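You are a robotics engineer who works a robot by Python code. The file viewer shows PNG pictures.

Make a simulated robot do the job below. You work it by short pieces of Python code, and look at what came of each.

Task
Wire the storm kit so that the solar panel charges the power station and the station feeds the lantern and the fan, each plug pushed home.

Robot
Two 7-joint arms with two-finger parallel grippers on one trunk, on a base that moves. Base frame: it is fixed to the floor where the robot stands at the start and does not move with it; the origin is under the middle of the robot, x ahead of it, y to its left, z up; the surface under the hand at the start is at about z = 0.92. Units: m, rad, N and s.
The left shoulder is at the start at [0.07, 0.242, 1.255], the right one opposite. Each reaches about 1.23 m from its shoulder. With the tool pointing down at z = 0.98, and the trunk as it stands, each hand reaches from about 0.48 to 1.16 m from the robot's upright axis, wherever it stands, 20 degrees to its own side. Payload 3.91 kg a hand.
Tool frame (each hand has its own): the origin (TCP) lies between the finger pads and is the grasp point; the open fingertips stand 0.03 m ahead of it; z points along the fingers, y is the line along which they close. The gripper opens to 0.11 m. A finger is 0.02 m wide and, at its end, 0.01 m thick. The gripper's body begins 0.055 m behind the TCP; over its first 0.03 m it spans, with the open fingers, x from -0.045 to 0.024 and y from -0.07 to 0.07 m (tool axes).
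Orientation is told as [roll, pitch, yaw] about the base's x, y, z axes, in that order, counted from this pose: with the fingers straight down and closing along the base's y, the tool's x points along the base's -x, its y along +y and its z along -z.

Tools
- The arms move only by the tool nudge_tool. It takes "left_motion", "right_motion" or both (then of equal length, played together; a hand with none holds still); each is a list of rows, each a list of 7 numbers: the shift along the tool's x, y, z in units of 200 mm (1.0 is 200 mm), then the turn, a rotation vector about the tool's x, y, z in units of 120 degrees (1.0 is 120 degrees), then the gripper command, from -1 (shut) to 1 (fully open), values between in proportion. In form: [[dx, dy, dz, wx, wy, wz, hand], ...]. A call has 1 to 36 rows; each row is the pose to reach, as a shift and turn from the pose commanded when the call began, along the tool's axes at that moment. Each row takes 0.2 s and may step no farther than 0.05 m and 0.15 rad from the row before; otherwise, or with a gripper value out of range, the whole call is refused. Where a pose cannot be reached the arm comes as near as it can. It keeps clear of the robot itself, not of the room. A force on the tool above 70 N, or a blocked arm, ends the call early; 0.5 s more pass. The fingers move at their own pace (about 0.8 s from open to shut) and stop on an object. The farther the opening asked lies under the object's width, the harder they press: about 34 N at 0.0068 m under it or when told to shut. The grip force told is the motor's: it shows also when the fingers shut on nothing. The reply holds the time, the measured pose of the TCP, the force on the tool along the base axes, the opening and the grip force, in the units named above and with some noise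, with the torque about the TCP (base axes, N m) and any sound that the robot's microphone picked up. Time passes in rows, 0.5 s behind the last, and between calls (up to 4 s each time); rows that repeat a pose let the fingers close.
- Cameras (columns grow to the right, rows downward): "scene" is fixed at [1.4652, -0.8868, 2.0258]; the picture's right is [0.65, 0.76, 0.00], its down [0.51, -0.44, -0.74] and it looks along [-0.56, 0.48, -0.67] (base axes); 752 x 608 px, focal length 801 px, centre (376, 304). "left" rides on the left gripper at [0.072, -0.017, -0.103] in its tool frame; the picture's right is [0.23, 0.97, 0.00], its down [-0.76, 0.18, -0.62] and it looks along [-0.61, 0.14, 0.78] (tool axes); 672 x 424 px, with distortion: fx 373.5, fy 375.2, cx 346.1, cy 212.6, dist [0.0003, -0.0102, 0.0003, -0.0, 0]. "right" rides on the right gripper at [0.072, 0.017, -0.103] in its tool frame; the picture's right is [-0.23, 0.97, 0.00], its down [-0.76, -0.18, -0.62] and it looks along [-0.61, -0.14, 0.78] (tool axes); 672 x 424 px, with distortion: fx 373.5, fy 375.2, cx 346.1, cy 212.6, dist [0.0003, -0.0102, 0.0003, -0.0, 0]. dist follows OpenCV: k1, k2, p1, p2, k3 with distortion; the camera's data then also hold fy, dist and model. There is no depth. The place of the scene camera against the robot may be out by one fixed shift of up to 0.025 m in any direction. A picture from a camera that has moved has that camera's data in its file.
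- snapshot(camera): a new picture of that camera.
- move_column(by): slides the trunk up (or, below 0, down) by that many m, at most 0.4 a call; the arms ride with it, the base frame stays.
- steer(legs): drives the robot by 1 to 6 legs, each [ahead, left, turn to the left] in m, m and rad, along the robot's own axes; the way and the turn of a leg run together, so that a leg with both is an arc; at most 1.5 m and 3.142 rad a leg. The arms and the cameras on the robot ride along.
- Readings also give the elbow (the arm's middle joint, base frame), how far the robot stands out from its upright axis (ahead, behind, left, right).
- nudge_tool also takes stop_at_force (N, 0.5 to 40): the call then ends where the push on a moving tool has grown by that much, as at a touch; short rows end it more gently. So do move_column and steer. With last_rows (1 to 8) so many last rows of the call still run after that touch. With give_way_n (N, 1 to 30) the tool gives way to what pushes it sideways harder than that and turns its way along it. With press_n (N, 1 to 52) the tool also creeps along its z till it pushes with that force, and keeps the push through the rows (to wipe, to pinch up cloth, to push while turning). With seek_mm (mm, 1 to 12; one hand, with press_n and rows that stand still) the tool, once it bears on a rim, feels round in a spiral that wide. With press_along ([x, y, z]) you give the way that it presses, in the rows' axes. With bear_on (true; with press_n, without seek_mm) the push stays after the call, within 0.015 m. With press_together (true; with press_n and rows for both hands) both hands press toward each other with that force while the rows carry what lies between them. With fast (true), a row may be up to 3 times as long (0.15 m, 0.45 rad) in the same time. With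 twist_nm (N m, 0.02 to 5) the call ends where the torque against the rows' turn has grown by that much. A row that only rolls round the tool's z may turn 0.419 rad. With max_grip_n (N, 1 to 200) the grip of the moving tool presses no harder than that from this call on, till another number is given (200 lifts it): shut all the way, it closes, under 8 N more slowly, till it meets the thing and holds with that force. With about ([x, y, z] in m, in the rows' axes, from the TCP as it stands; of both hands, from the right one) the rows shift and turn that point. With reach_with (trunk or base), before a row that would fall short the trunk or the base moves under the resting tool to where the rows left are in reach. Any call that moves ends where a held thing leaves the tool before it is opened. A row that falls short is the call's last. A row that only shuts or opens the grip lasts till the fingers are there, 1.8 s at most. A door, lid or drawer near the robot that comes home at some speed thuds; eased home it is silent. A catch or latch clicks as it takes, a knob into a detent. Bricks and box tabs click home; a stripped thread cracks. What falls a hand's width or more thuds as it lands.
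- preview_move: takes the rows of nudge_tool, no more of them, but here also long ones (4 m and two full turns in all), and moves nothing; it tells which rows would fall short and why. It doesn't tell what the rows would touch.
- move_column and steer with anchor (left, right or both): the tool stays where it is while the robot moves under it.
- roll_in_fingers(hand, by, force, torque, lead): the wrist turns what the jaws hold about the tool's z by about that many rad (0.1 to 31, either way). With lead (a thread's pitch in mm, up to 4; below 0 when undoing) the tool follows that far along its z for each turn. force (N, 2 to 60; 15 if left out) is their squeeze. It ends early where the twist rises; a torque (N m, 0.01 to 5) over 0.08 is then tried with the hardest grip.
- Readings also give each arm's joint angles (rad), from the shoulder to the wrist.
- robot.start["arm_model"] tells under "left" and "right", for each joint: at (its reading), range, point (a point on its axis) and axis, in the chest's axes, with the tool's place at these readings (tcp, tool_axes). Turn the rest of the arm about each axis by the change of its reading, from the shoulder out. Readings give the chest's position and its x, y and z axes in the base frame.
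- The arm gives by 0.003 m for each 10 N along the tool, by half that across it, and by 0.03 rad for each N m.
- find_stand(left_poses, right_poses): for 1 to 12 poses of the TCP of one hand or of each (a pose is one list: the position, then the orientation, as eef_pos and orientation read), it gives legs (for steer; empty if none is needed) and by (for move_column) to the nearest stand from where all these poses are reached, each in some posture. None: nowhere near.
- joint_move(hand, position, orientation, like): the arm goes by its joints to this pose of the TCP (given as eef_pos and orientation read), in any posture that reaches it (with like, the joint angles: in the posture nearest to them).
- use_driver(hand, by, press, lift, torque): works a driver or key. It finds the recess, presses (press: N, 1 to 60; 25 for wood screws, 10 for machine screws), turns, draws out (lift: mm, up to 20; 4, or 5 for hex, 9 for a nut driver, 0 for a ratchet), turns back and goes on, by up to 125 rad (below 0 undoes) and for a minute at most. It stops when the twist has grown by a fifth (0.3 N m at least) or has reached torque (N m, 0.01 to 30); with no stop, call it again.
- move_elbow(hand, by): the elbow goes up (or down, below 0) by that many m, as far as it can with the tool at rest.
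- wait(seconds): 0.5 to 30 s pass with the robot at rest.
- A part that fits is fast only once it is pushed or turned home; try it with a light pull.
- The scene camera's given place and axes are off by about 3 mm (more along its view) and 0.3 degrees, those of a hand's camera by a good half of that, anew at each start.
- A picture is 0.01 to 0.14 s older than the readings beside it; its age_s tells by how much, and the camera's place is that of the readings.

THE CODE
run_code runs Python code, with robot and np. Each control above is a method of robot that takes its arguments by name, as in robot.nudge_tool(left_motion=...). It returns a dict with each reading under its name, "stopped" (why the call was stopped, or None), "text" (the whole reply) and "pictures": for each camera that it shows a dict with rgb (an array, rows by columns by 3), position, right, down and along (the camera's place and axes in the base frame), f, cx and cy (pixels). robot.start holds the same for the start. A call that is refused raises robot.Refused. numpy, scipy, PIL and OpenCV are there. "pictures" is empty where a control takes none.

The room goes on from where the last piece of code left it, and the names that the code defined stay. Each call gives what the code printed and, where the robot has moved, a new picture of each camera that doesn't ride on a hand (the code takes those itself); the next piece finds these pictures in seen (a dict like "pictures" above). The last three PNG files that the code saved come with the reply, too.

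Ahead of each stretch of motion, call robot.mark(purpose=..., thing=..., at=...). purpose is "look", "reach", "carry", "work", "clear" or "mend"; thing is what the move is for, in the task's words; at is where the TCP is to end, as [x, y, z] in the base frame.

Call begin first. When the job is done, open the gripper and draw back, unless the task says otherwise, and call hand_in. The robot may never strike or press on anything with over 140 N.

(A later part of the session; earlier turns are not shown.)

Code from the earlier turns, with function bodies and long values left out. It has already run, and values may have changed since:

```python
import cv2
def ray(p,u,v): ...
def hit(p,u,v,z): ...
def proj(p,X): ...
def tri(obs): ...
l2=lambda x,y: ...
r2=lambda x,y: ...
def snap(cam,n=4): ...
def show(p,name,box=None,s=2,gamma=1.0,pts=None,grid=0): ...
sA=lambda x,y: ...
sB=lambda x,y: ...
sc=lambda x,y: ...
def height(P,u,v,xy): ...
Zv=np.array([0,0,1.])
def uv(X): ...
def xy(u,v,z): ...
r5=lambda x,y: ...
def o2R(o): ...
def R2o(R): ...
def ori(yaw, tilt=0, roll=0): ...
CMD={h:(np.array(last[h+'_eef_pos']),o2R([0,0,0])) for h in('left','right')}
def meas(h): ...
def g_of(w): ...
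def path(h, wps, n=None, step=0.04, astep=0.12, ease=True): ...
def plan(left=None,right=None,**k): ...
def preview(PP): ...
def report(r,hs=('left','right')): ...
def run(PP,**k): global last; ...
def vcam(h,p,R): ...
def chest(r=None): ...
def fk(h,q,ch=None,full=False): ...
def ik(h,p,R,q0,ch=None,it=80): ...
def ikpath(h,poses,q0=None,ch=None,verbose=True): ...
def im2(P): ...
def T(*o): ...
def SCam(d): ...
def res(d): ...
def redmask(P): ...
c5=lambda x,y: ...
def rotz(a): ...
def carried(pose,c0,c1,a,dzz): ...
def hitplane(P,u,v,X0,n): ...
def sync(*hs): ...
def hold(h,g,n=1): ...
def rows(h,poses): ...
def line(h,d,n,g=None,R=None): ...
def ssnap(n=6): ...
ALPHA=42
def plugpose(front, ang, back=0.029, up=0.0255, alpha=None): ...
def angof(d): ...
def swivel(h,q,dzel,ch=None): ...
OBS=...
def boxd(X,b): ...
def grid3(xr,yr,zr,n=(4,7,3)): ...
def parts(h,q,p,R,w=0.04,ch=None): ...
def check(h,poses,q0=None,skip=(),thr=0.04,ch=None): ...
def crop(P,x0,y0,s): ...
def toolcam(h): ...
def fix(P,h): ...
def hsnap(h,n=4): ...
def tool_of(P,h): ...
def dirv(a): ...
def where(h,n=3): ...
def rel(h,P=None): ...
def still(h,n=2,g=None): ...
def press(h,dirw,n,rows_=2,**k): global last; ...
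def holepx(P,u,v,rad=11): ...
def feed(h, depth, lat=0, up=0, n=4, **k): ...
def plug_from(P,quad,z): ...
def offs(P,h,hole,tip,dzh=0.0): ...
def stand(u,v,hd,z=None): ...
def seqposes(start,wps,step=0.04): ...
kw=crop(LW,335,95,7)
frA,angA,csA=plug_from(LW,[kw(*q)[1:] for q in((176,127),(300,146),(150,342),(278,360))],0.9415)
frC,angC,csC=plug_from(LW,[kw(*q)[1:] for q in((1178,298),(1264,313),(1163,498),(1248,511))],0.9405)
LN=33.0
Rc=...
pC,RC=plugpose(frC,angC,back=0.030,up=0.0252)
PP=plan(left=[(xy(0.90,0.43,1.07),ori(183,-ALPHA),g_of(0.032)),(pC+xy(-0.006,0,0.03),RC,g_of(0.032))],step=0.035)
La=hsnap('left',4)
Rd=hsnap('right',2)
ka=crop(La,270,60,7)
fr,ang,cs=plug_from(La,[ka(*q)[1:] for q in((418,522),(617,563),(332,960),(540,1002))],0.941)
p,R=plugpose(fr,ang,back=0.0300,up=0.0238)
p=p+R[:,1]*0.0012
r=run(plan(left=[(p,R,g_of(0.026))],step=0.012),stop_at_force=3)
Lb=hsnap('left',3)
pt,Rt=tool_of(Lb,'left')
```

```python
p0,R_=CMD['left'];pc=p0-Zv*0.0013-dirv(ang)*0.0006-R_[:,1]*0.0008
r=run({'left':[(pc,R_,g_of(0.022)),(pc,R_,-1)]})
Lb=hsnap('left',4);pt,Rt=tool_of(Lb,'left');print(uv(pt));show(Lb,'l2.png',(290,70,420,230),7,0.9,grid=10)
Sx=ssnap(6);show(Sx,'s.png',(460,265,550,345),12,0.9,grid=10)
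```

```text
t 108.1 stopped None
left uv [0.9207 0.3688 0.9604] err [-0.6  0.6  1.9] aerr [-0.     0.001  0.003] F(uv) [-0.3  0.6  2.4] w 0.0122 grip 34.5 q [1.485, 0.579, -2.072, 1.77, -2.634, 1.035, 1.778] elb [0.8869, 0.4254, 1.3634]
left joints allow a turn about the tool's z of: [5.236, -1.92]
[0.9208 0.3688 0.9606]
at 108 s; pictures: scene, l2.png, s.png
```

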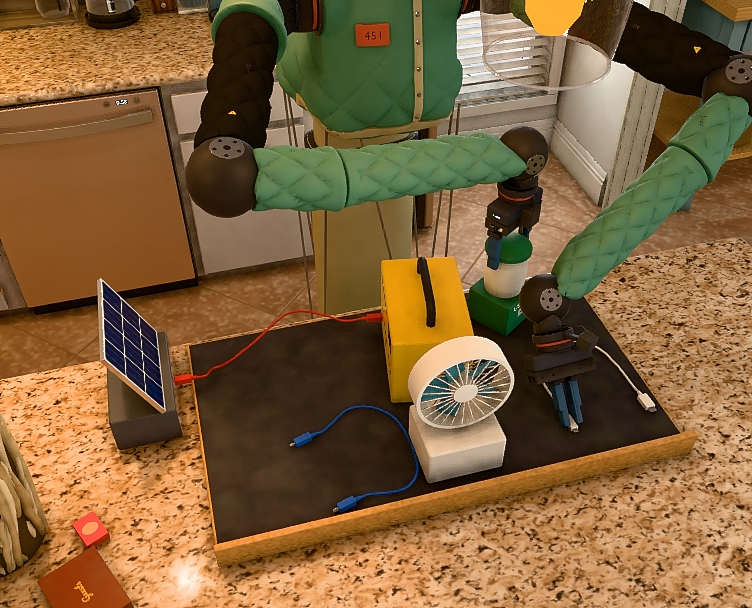

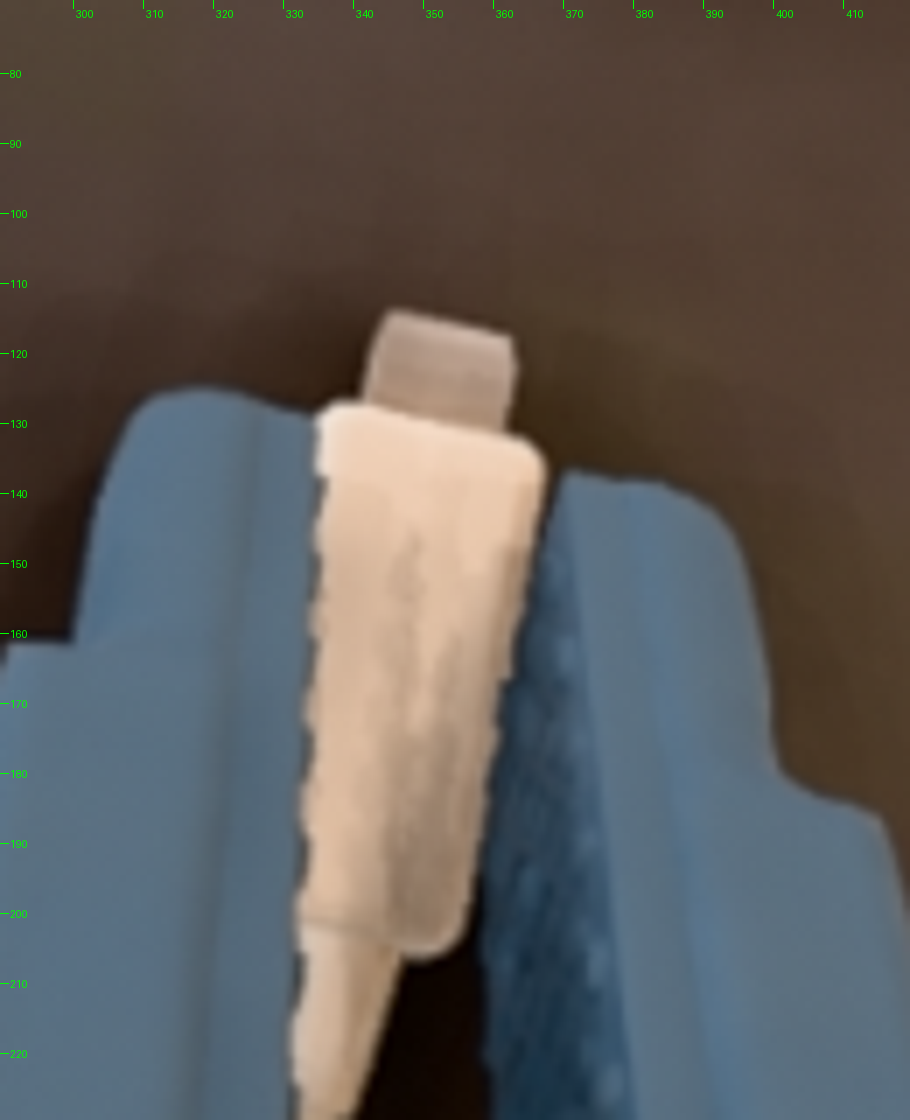

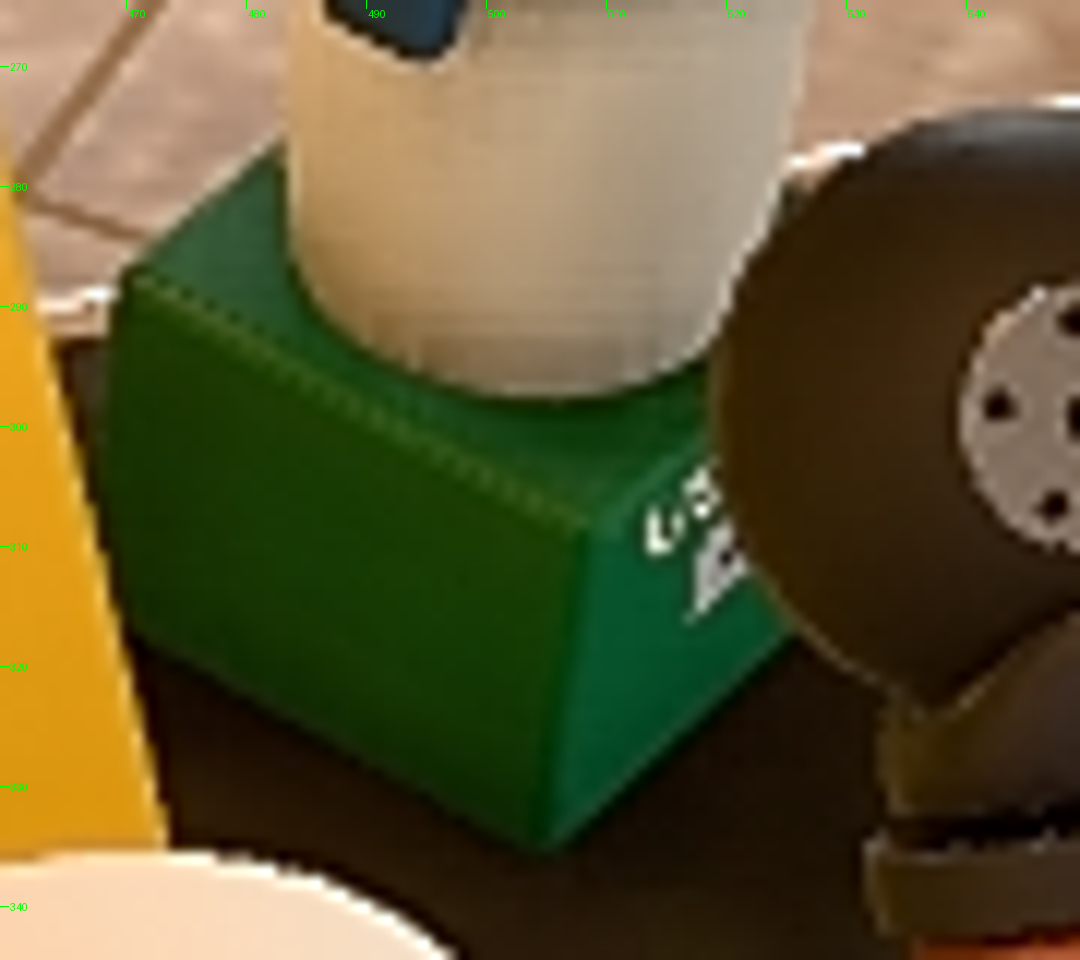

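```python
kb=crop(Lb,290,70,7)
TIPPX=kb(452,321)[1:]; ZG=0.9605
TIP=Rt.T@(hit(Lb,*TIPPX,0.936)-pt);print(TIP,'plug dir',angof(hit(*kb(543,470),0.94)-hit(*kb(466,925),0.94)),'tool',angof(Rt[:,2]))
SA=LN+180;d=dirv(SA);Rs=ori(LN,-ALPHA)
SOCK=xy(0.642,0.359,0.9715)-d*0.0475
goal=SOCK-d*0.022-Rs@TIP;goal[2]=ZG+0.0355
CMD['left']=(pt,CMD['left'][1])
W=[(xy(0.918,0.372,1.005),ori(176,-ALPHA),-1),(xy(0.895,0.385,1.02),ori(122,-ALPHA),-1),(xy(0.84,0.425,1.015),ori(66,-ALPHA),-1),(goal-d*0.03+Zv*0.008,ori(38,-ALPHA),-1),(goal,Rs,-1)]
PP=plan(left=W,astep=0.125);check('left',PP['left']+[(goal+d*0.03,Rs)],thr=0.04);r=preview(PP)
if 'short' not in r['text']:
    robot.mark(purpose='carry',thing='small white plug to the lantern USB IN socket',at=list(goal))
    r=run(PP);print('right F',uv(r['right_force']),uv(r['right_eef_pos']))
    Lc=hsnap('left',5);pt,Rt=tool_of(Lc,'left');print(uv(pt),uv(pt+Rt@TIP))
    show(Lc,'l.png',gamma=0.7);show(Lc,'l2.png',(290,20,420,170),8,0.7,grid=10,pts=proj(Lc,[pt+Rt@TIP,SOCK]))
```

```text
[ 0.0115 -0.0001  0.0433] plug dir 3.137215859859395 tool 2.9578912038554517
left q [ 1.38  0.78 -1.87  1.77 -1.02  1.25 -1.79] ikerr 0.0002 elbow [0.5574 0.8539 1.3321] {('fore', 'lantern'): (0.029, 0), ('fore', 'lhandle'): (0.023, 0), ('wrist', 'lantern'): (0.034, 0), ('wrist', 'lhandle'): (0.028, 0), ('fing', 'lantern'): (0.002, 24), ('cam', 'lantern'): (0.027, 24), ('cam', 'lhandle'): (0.021, 24)}
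24 rows: every row is in reach
t 115.3 stopped None
left uv [0.7313 0.4177 0.9962] err [-0.2  0.5  0.2] aerr [-0.004 -0.003  0.002] F(uv) [ 0.5  0.6 -0.7] w 0.0122 grip 34.6 q [1.272, 0.813, -1.693, 1.738, -1.094, 1.351, -1.782] elb [0.8474, 0.5502, 1.301]
left joints allow a turn about the tool's z of: [1.222, -5.236]
right F [-2.3314 -5.8493  9.6   ] [0.6422 0.3575 1.1138]
[0.7316 0.4168 0.9952] [0.7003 0.3962 0.9707]
at 115 s; pictures: scene, l.png, l2.png
```

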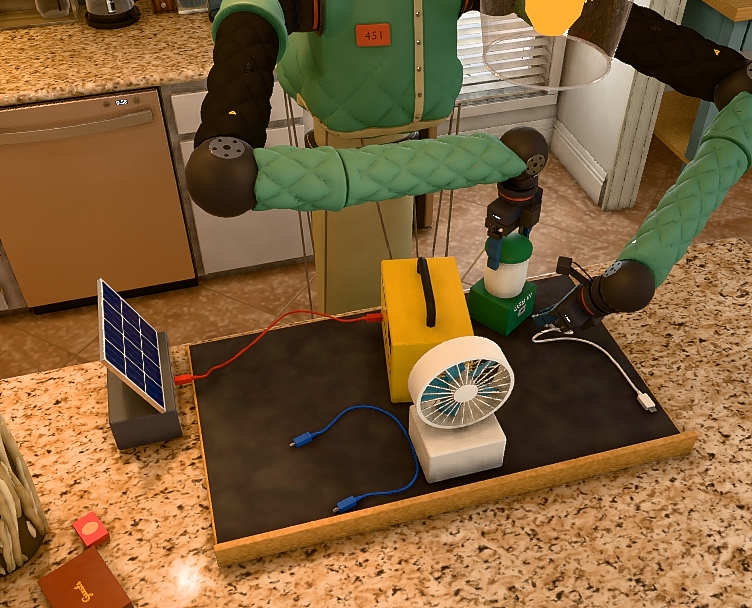

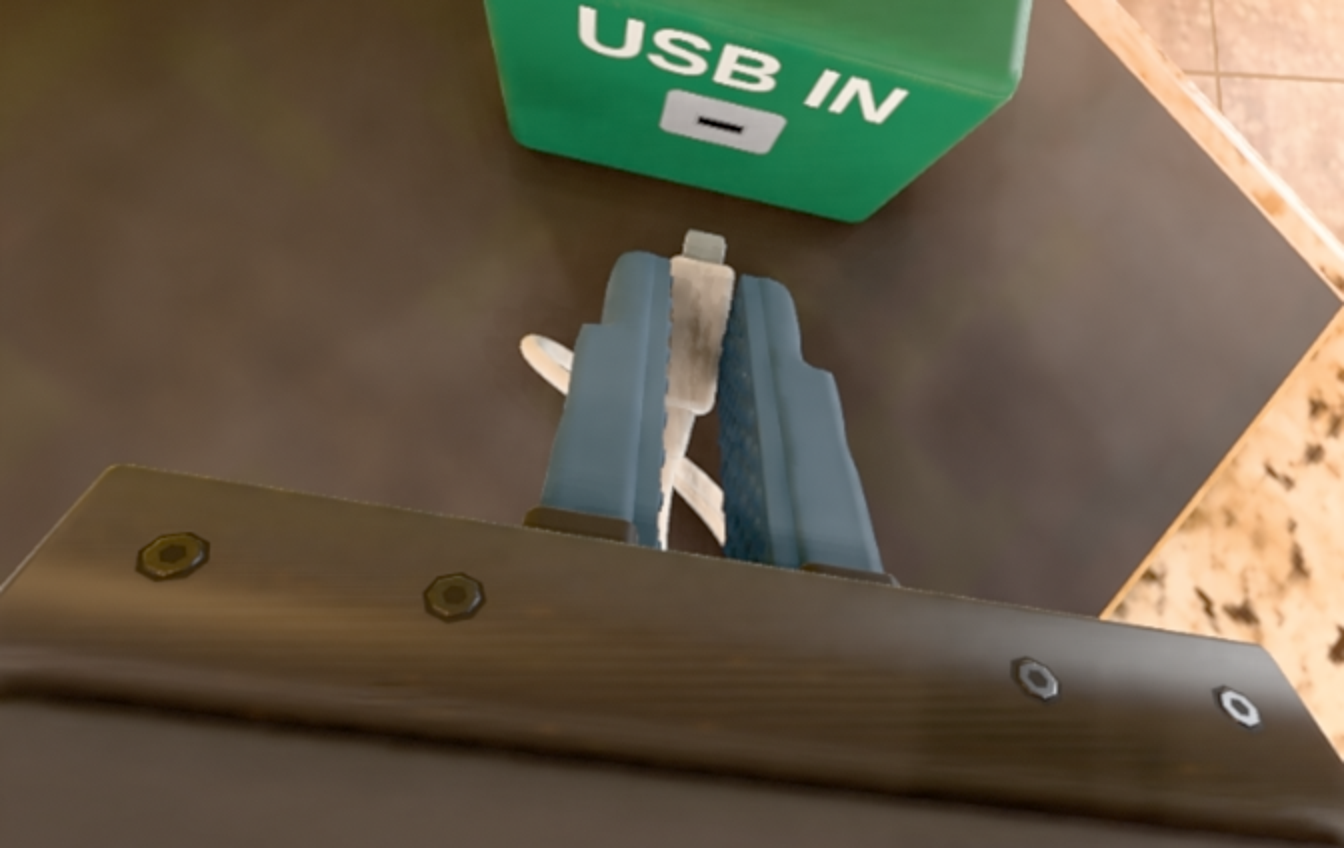

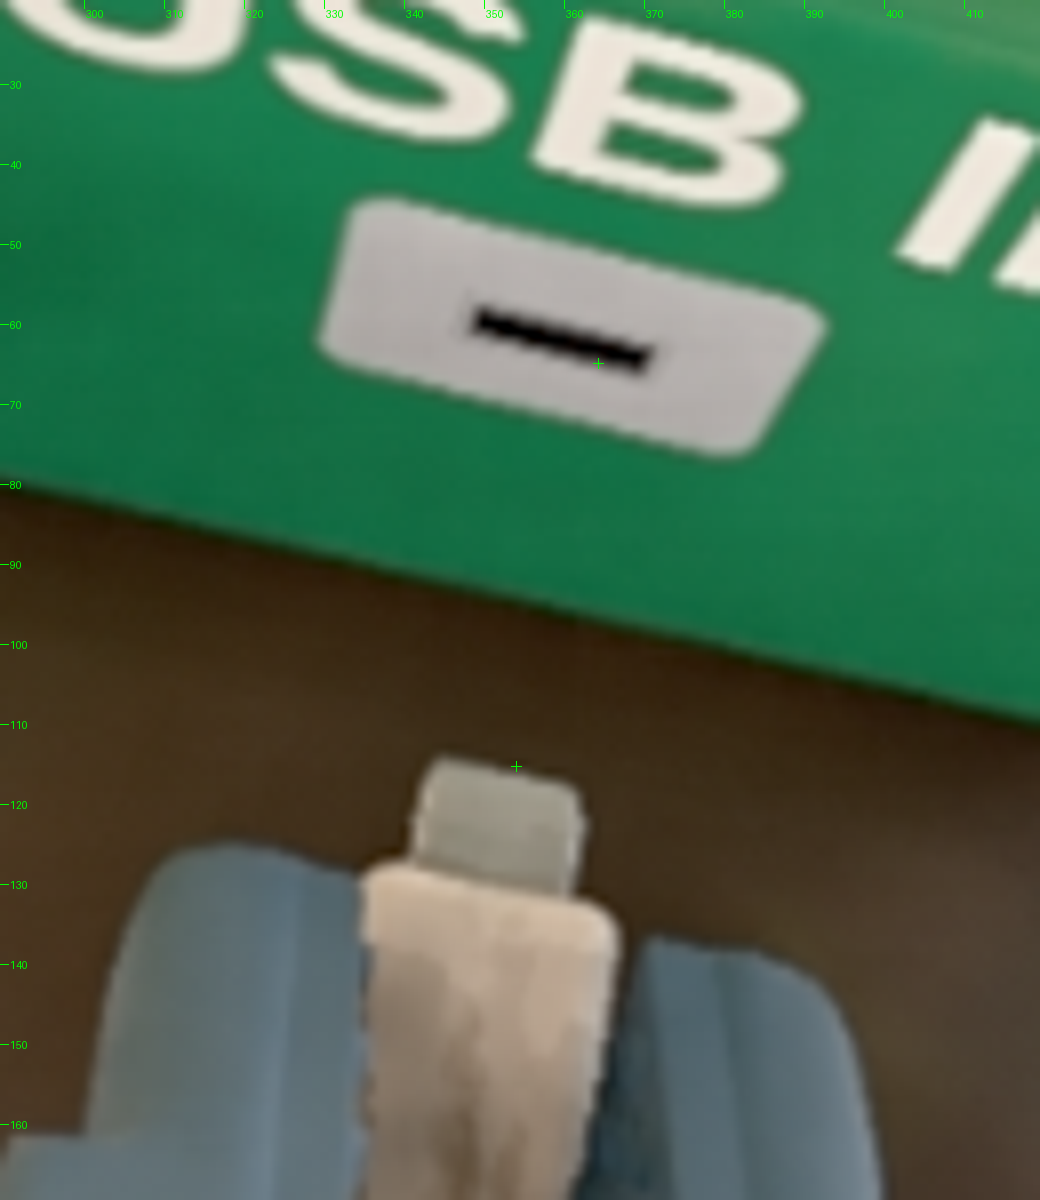

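```python
kc=crop(Lc,290,20,8)
e1,e2=[hit(*q,0.9305) for q in(im2(Lc)(530,148),im2(Lc)(850,221))];print(uv(e1),uv(e2),angof(e2-e1)+90,'by crop',angof(hit(*kc(1030,718),0.9305)-hit(*kc(10,480),0.9305))+90)
nrm=np.cross(Zv,e2-e1);nrm/=np.linalg.norm(nrm)
print('hole',uv(hitplane(*kc(562,340),hit(*kc(520,600),0.9305),nrm)),'slot ends',[uv(hitplane(*kc(*q),e1,nrm)) for q in((473,319),(651,361),(567,326),(558,355))])
print('plate top dir',angof(hit(*kc(790,297),0.98)-hit(*kc(405,200),0.98))+90)
zt=(pt+Rt@TIP)[2];print('plug front dir',angof(hit(*kc(580,900),zt+.004)-hit(*kc(410,864),zt+.004))+90,'side',angof(hit(*kc(618,945),zt+.004)-hit(*im2(Lc)(713,405),zt+.004)),'tool',angof(Rt[:,2]),'roll',np.degrees(Rt[2,1]),'tilt',np.degrees(np.arccos(-Rt[2,2])))
TIPPX=kc(508,770)[1:]
gap,lat=offs(Lc,'left',kc(562,340)[1:],TIPPX)
```

```text
[0.7037 0.3455 0.9305] [0.6566 0.418  0.9305] 213.01490611990354 by crop 212.72606842630682
hole [0.6803 0.3819 0.967 ] slot ends [array([0.6828, 0.3777, 0.9666]), array([0.6774, 0.386 , 0.9667]), array([0.6801, 0.3818, 0.9683]), array([0.68  , 0.3819, 0.9648])]
plate top dir 212.64501311420008
plug front dir 213.1780401123831 side -146.61868433935268 tool -146.64821280481848 roll -0.32937181158299556 tilt 41.80148130271678
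gap 23.1 lat(y) -1.1 mm
at 115 s; pictures: none, as the robot has not moved
```

```python
robot.mark(purpose='work',thing='small white plug into the lantern USB IN socket',at=list(pt+d*(gap+0.007)+Rt[:,1]*lat))
p0,R_=CMD['left']
r=run(plan(left=[(p0+d*(gap-0.0035)+R_[:,1]*lat+Zv*0.0002,R_,-1)],n=4))
Ld=hsnap('left',4);pt,Rt=tool_of(Ld,'left');print(uv(pt));show(Ld,'l2.png',(310,75,400,150),11,0.7,grid=10)
```

```text
t 116.5 stopped None
left uv [0.716  0.4055 0.997 ] err [-0.  -0.2  0.8] aerr [-0.004 -0.003  0.002] F(uv) [-0.3  1.2  0.1] w 0.0122 grip 33.6 q [1.265, 0.813, -1.693, 1.777, -1.108, 1.33, -1.749] elb [0.8469, 0.5528, 1.2962]
left joints allow a turn about the tool's z of: [1.222, -5.236]
[0.7163 0.4048 0.9961]
at 117 s; pictures: scene, l2.png
```

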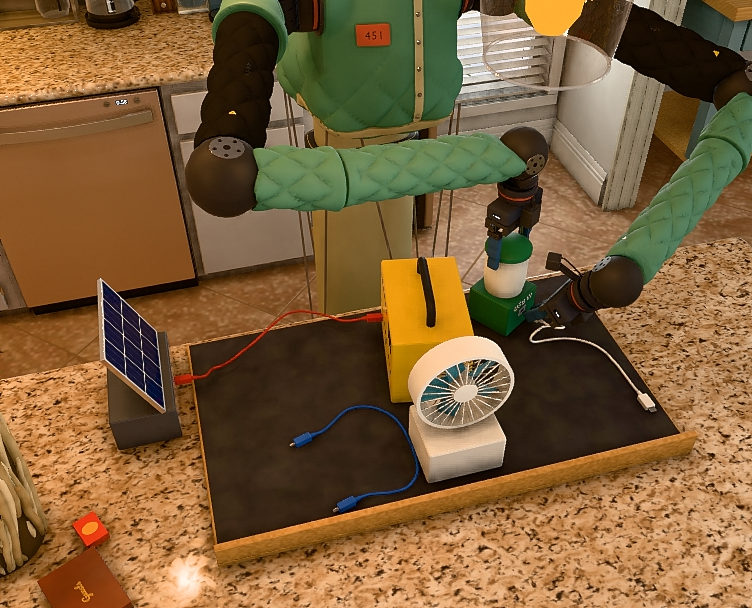

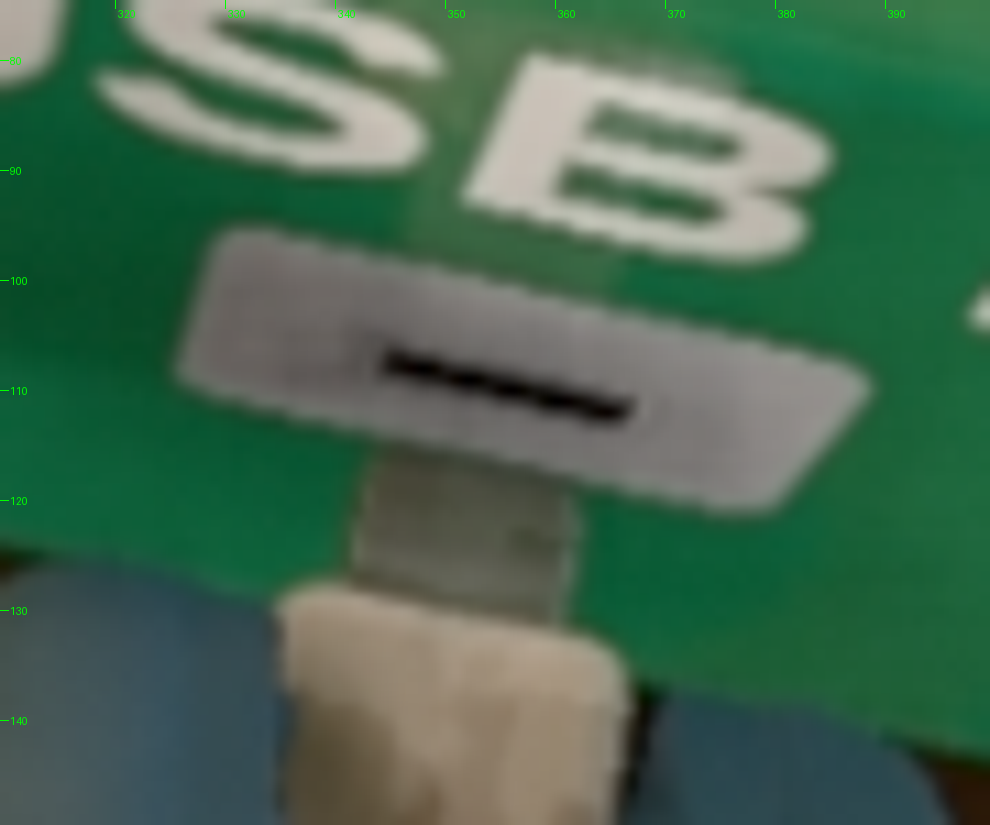

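```python
kd=crop(Ld,310,75,11)
gap,lat=offs(Ld,'left',kd(507,386)[1:],TIPPX)
r=feed('left',gap+0.0035,lat=lat*0.8);print('right F',uv(r['right_force']))
Le=hsnap('left',3);print(uv(tool_of(Le,'left')[0]));show(Le,'l2.png',(310,75,400,150),11,0.7,grid=10)
```

```text
gap 2.8 lat(y) 0.6 mm
t 117.8 stopped None
left uv [0.7124 0.403  0.9966] err [ 2.  -0.7  0.4] aerr [-0.004 -0.004  0.002] F(uv) [2.4 2.2 1.4] w 0.0122 grip 33.2 q [1.278, 0.813, -1.71, 1.787, -1.103, 1.316, -1.744] elb [0.8508, 0.5507, 1.3029]
left joints allow a turn about the tool's z of: [1.222, -5.236]
axial 3.2 side(y) 0.6 up 1.4
right F [-1.5649 -5.5992  9.7   ]
[0.7118 0.4024 0.9944]
at 118 s; pictures: scene, l2.png
```

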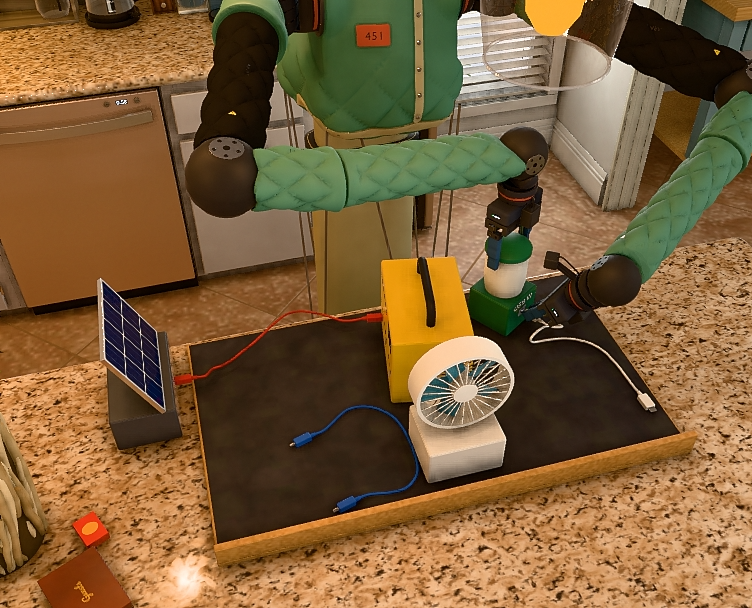

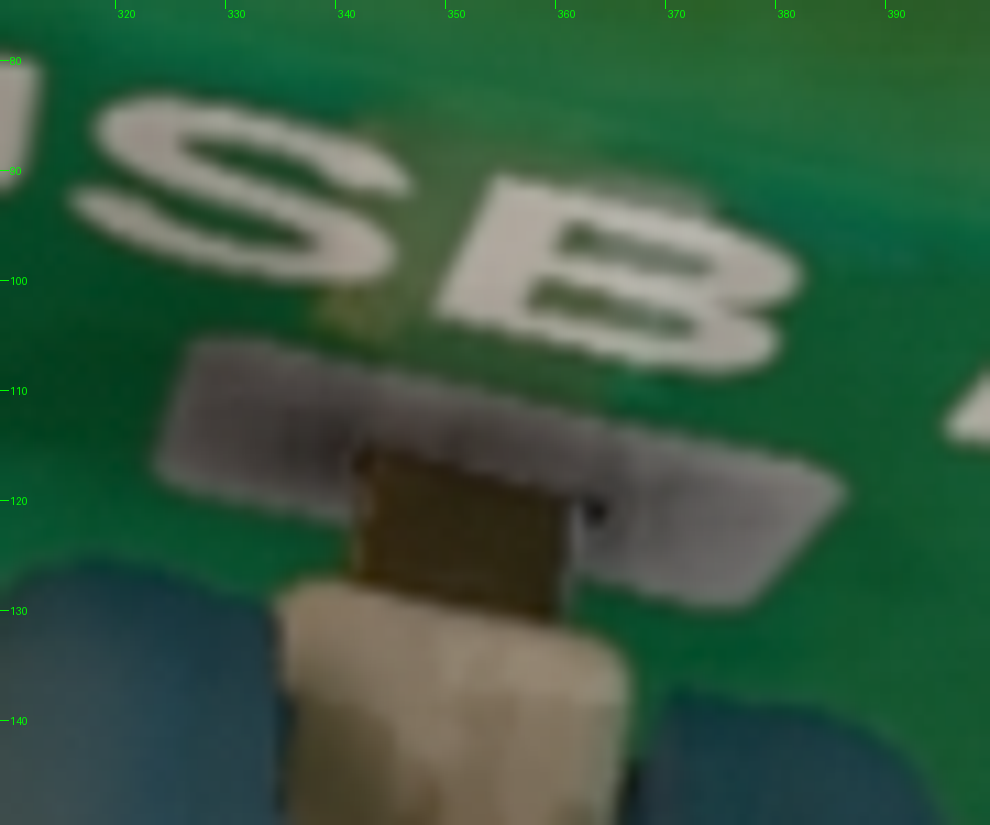

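```python
r=feed('left',0.0068,lat=0.0004,up=0.0005,n=4);print('right F',uv(r['right_force']))
Le=hsnap('left',3);print(uv(tool_of(Le,'left')[0]));show(Le,'l2.png',(310,75,400,150),11,0.7,grid=10)
```

```text
t 119.1 stopped None
left uv [0.7076 0.4007 0.9956] err [ 3.5 -0.1 -1.1] aerr [-0.005 -0.011  0.005] F(uv) [7.7 5.  0.3] w 0.0122 grip 34.2 q [1.278, 0.817, -1.712, 1.803, -1.115, 1.307, -1.728] elb [0.8486, 0.5543, 1.2988]
left joints allow a turn about the tool's z of: [1.222, -5.061] | heard: snap
axial 9.2 side(y) -0.0 up 0.3
right F [-3.7897 -5.0988  8.4   ]
[0.7075 0.4001 0.9948]
at 119 s; pictures: scene, l2.png
```

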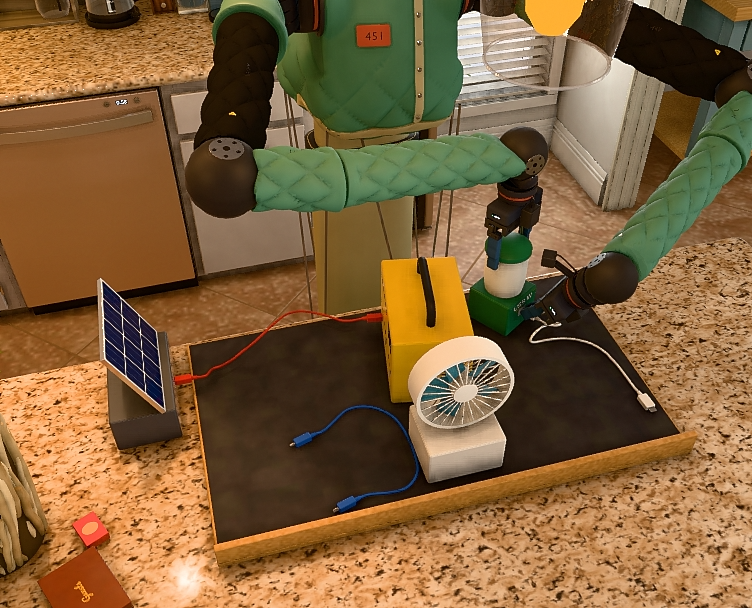

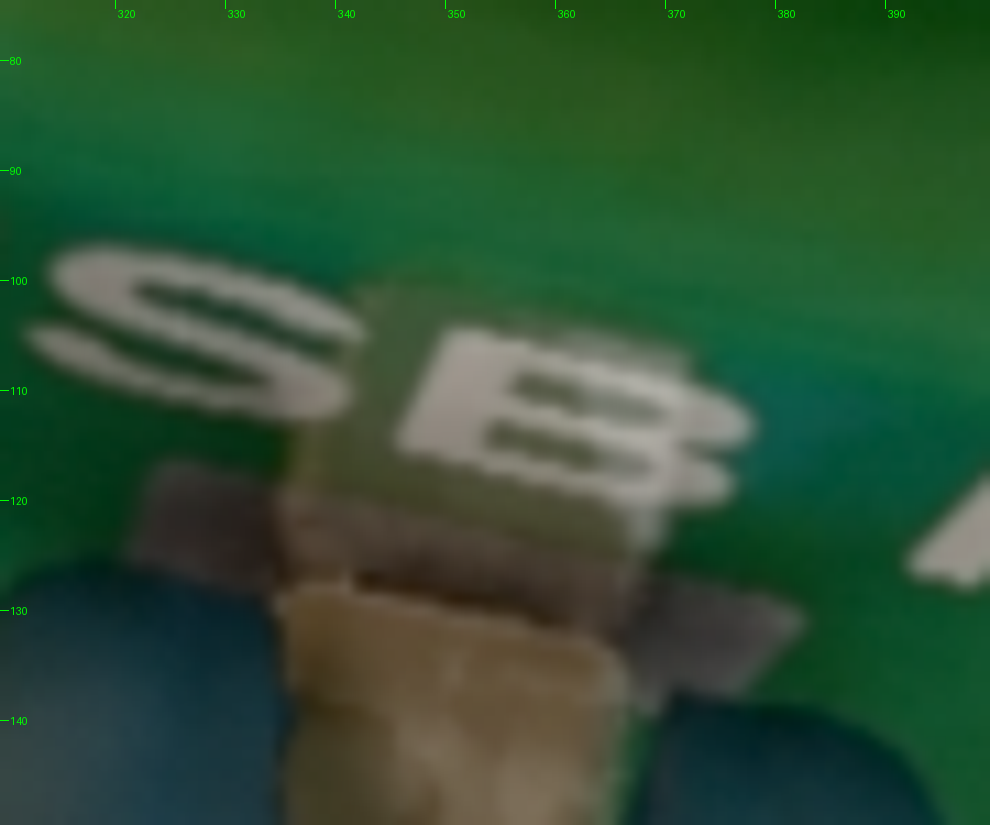

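```python
r=feed('left',0.0018,n=1);print('right F',uv(r['right_force']))
Lf=hsnap('left',3);print(uv(tool_of(Lf,'left')[0]));show(Lf,'l2.png',(310,75,400,150),11,0.7,grid=10)
```

```text
t 119.8 stopped None
left uv [0.7063 0.4002 0.9967] err [3.9 0.2 0. ] aerr [-0.004 -0.013  0.005] F(uv) [ 9.3  5.1 -0.5] w 0.0122 grip 34.2 q [1.278, 0.817, -1.712, 1.806, -1.117, 1.306, -1.726] elb [0.8486, 0.5543, 1.2988]
left joints allow a turn about the tool's z of: [1.222, -5.061]
axial 10.6 side(y) -0.8 up -0.5
right F [-4.0878 -6.3443  8.4   ]
[0.7059 0.4007 0.9957]
at 120 s; pictures: scene, l2.png
```

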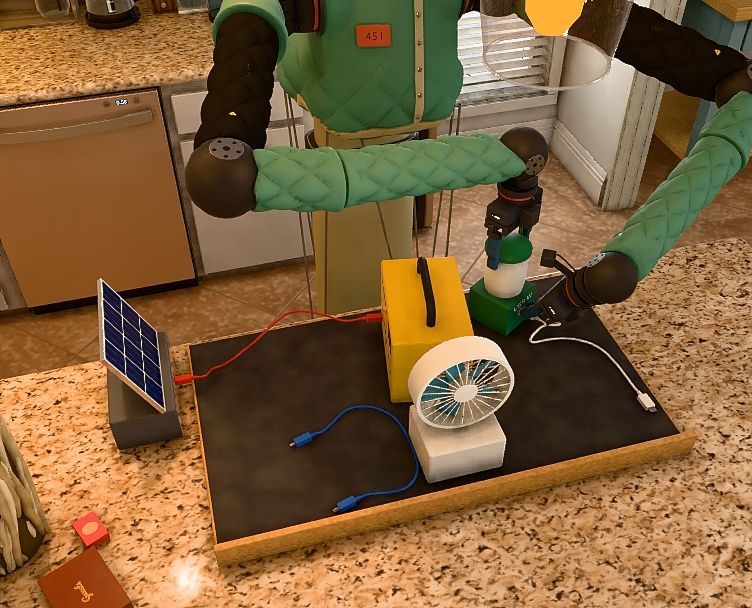

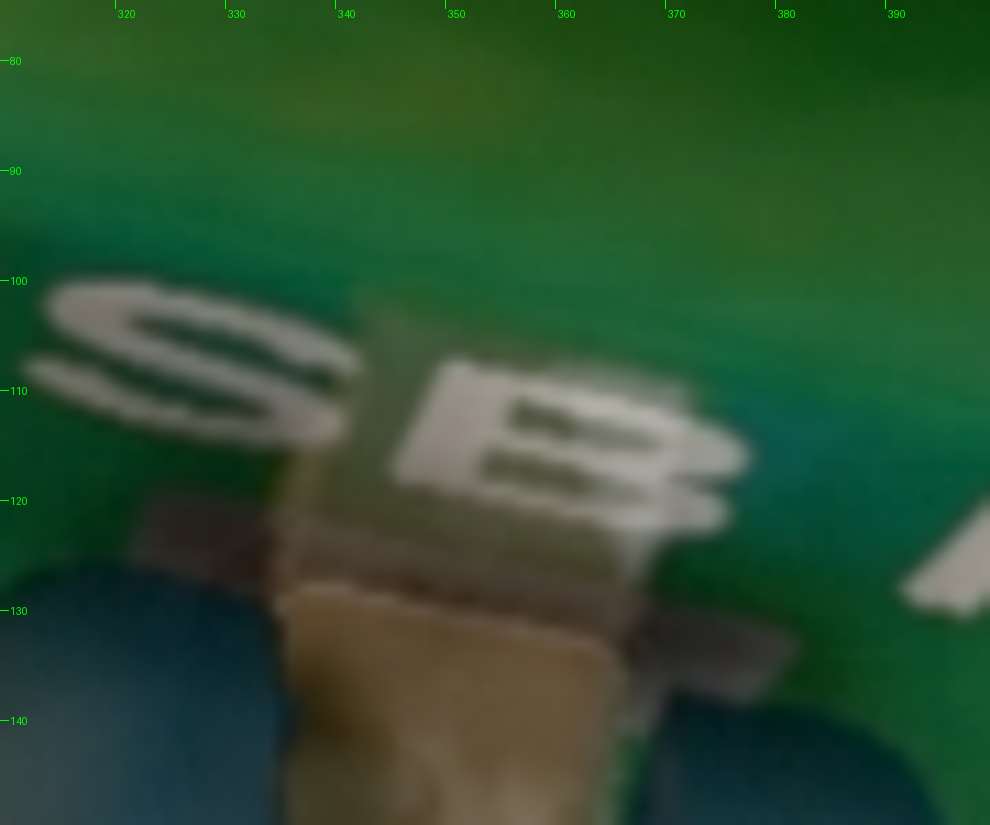

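```python
def shift_between(A,B,box):
    x0,y0,x1,y1=box; a=A['rgb'][y0:y1,x0:x1].mean(2).astype(np.float32); b=B['rgb'].mean(2).astype(np.float32)
    up=6; a=cv2.resize(a,None,fx=up,fy=up,interpolation=cv2.INTER_CUBIC); m=8
    bb=cv2.resize(b[y0-m:y1+m,x0-m:x1+m],None,fx=up,fy=up,interpolation=cv2.INTER_CUBIC)
    res=cv2.matchTemplate(bb,a,cv2.TM_CCOEFF_NORMED); _,mx,_,loc=cv2.minMaxLoc(res); return np.array(loc)/up-m,round(mx,2)
r=feed('left',0.0016,n=1);print('right F',uv(r['right_force']))
Lg=hsnap('left',3);print(shift_between(Lf,Lg,(310,98,336,122)),shift_between(Le,Lf,(310,95,336,119)));show(Lg,'l2.png',(310,75,400,150),11,0.7,grid=10)
```

```text
t 120.5 stopped None
left uv [0.7061 0.4002 0.9968] err [5.2 0.5 0.1] aerr [-0.004 -0.015  0.005] F(uv) [10.1  7.5 -0.7] w 0.0122 grip 33.7 q [1.279, 0.817, -1.712, 1.808, -1.119, 1.304, -1.724] elb [0.8486, 0.5543, 1.2988]
left joints allow a turn about the tool's z of: [1.222, -5.061]
axial 12.5 side(y) 0.8 up -0.7
right F [-5.0299 -6.456   9.9   ]
(array([-0.1667,  0.1667]), 0.99) (array([-0.3333,  2.8333]), 0.99)
at 121 s; pictures: scene, l2.png
```

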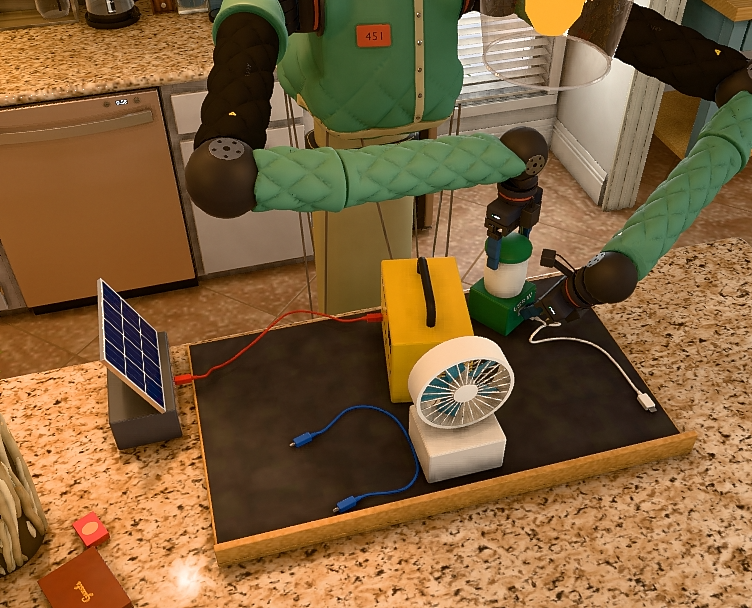

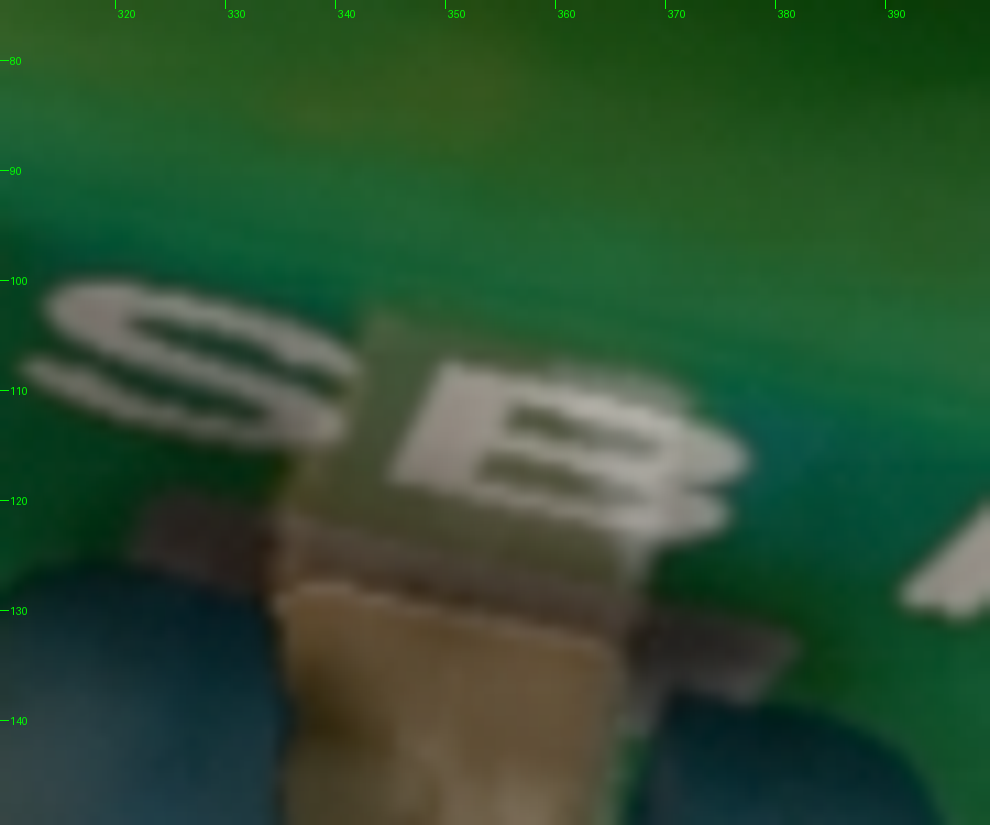

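```python
r=feed('left',-0.0072,n=3)
Lh=hsnap('left',3);print(shift_between(Lg,Lh,(310,98,336,122)));show(Lh,'l2.png',(310,75,400,150),11,0.7,grid=10)
```

```text
t 121.8 stopped None
left uv [0.7068 0.4003 0.9963] err [-1.2 -0.7 -0.4] aerr [-0.003  0.001 -0.   ] F(uv) [-2.2  0.2  1.8] w 0.0122 grip 34.2 q [1.274, 0.813, -1.709, 1.794, -1.105, 1.316, -1.738] elb [0.8496, 0.5551, 1.3021]
left joints allow a turn about the tool's z of: [1.222, -5.061]
axial -1.7 side(y) 1.3 up 1.8
(array([ 0.3333, -0.5   ]), 0.98)
at 122 s; pictures: scene, l2.png
```

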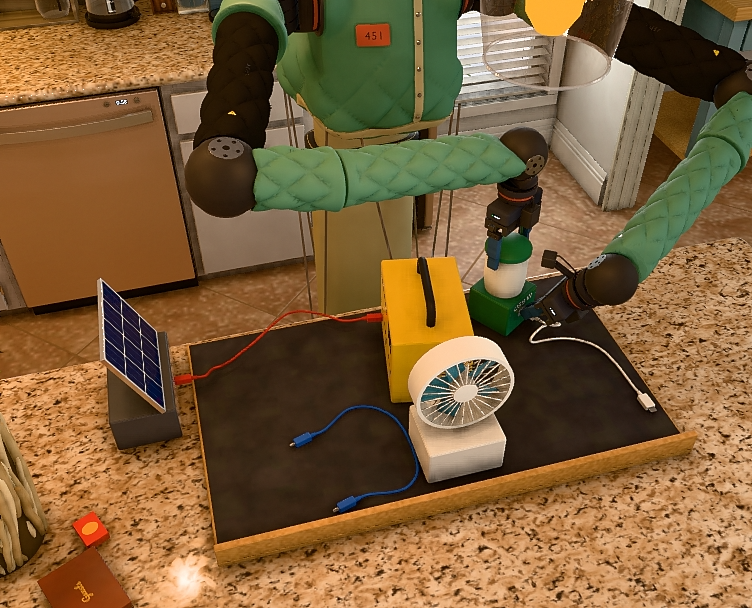

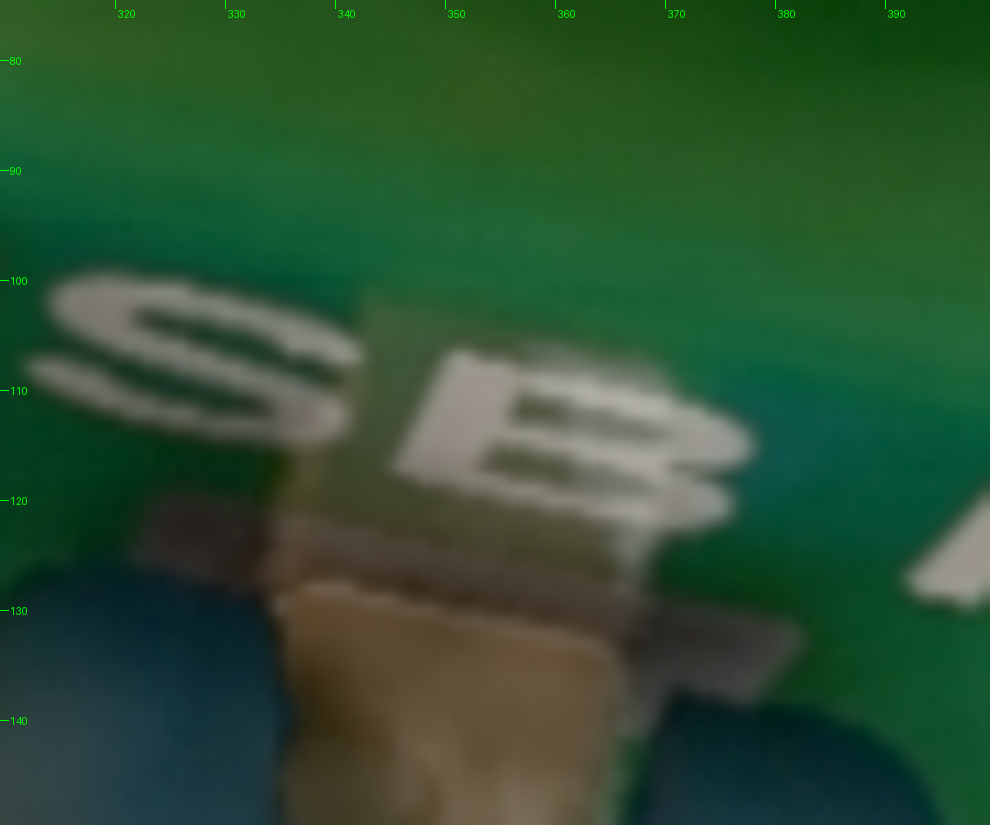

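```python
pl,Rl=CMD['left']
robot.mark(purpose='clear',thing='small white plug in the lantern',at=list(pl-d*0.02+Zv*0.04))
r=run({'left':[(pl+d*0.0016,Rl,-1),(pl+d*0.0016,Rl,g_of(0.028))]})
frA[2]=0.9365
pA,RA=plugpose(frA,angA,back=0.030,up=0.024)
sync('left');pl,Rl=CMD['left']
PP=plan(left=[(pl-d*0.018+Zv*0.04,Rl,g_of(0.028)),(xy(0.79,0.46,1.08),ori(75,-ALPHA),g_of(0.032)),(xy(0.87,0.505,1.06),ori(140,-ALPHA),g_of(0.036)),(pA+xy(-0.006,0,0.03),RA,g_of(0.036))],astep=0.13)
check('left',PP['left']+[(pA,RA)]);r=preview(PP)
if 'short' not in r['text']:
    robot.mark(purpose='reach',thing='wide white plug for the power station',at=list(pA))
    r=run(PP)
    La=hsnap('left',4);show(La,'l2.png',(270,60,420,230),7,0.9,pts=proj(La,list(csA)),grid=10);show(La,'l.png',gamma=0.8)
    Sx=ssnap(5);show(Sx,'s.png',(460,250,680,430),6,0.8)
```

```text
t 122.7 stopped None
left uv [0.7067 0.3999 0.9964] err [ 0.1 -0.8 -0.3] aerr [-0.004  0.002  0.   ] F(uv) [-0.9  0.6 -0.7] w 0.0284 grip 0.0 q [1.272, 0.813, -1.707, 1.796, -1.103, 1.316, -1.738] elb [0.851, 0.5525, 1.2966]
left joints allow a turn about the tool's z of: [1.222, -5.061]
left q [ 1.16  0.87 -1.63  1.79 -2.69  1.    1.38] ikerr 0.0001 elbow [0.5016 0.8893 1.2628] {('cam', 'lantern'): (0.039, 0), ('cam', 'lhandle'): (0.026, 0), ('fing', 'lantern'): (0.007, 0)}
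24 rows: every row is in reach
t 127.8 stopped None
left uv [0.9106 0.5179 0.9914] err [-1.  -1.4  0.9] aerr [-0.003  0.003 -0.001] F(uv) [0.1 0.4 0.9] w 0.0363 grip 0.1 q [1.164, 0.911, -1.593, 1.859, -2.663, 1.035, 1.354] elb [0.8251, 0.6061, 1.2745]
left joints allow a turn about the tool's z of: [5.061, -2.269]
at 128 s; pictures: scene, l2.png, l.png, s.png
```

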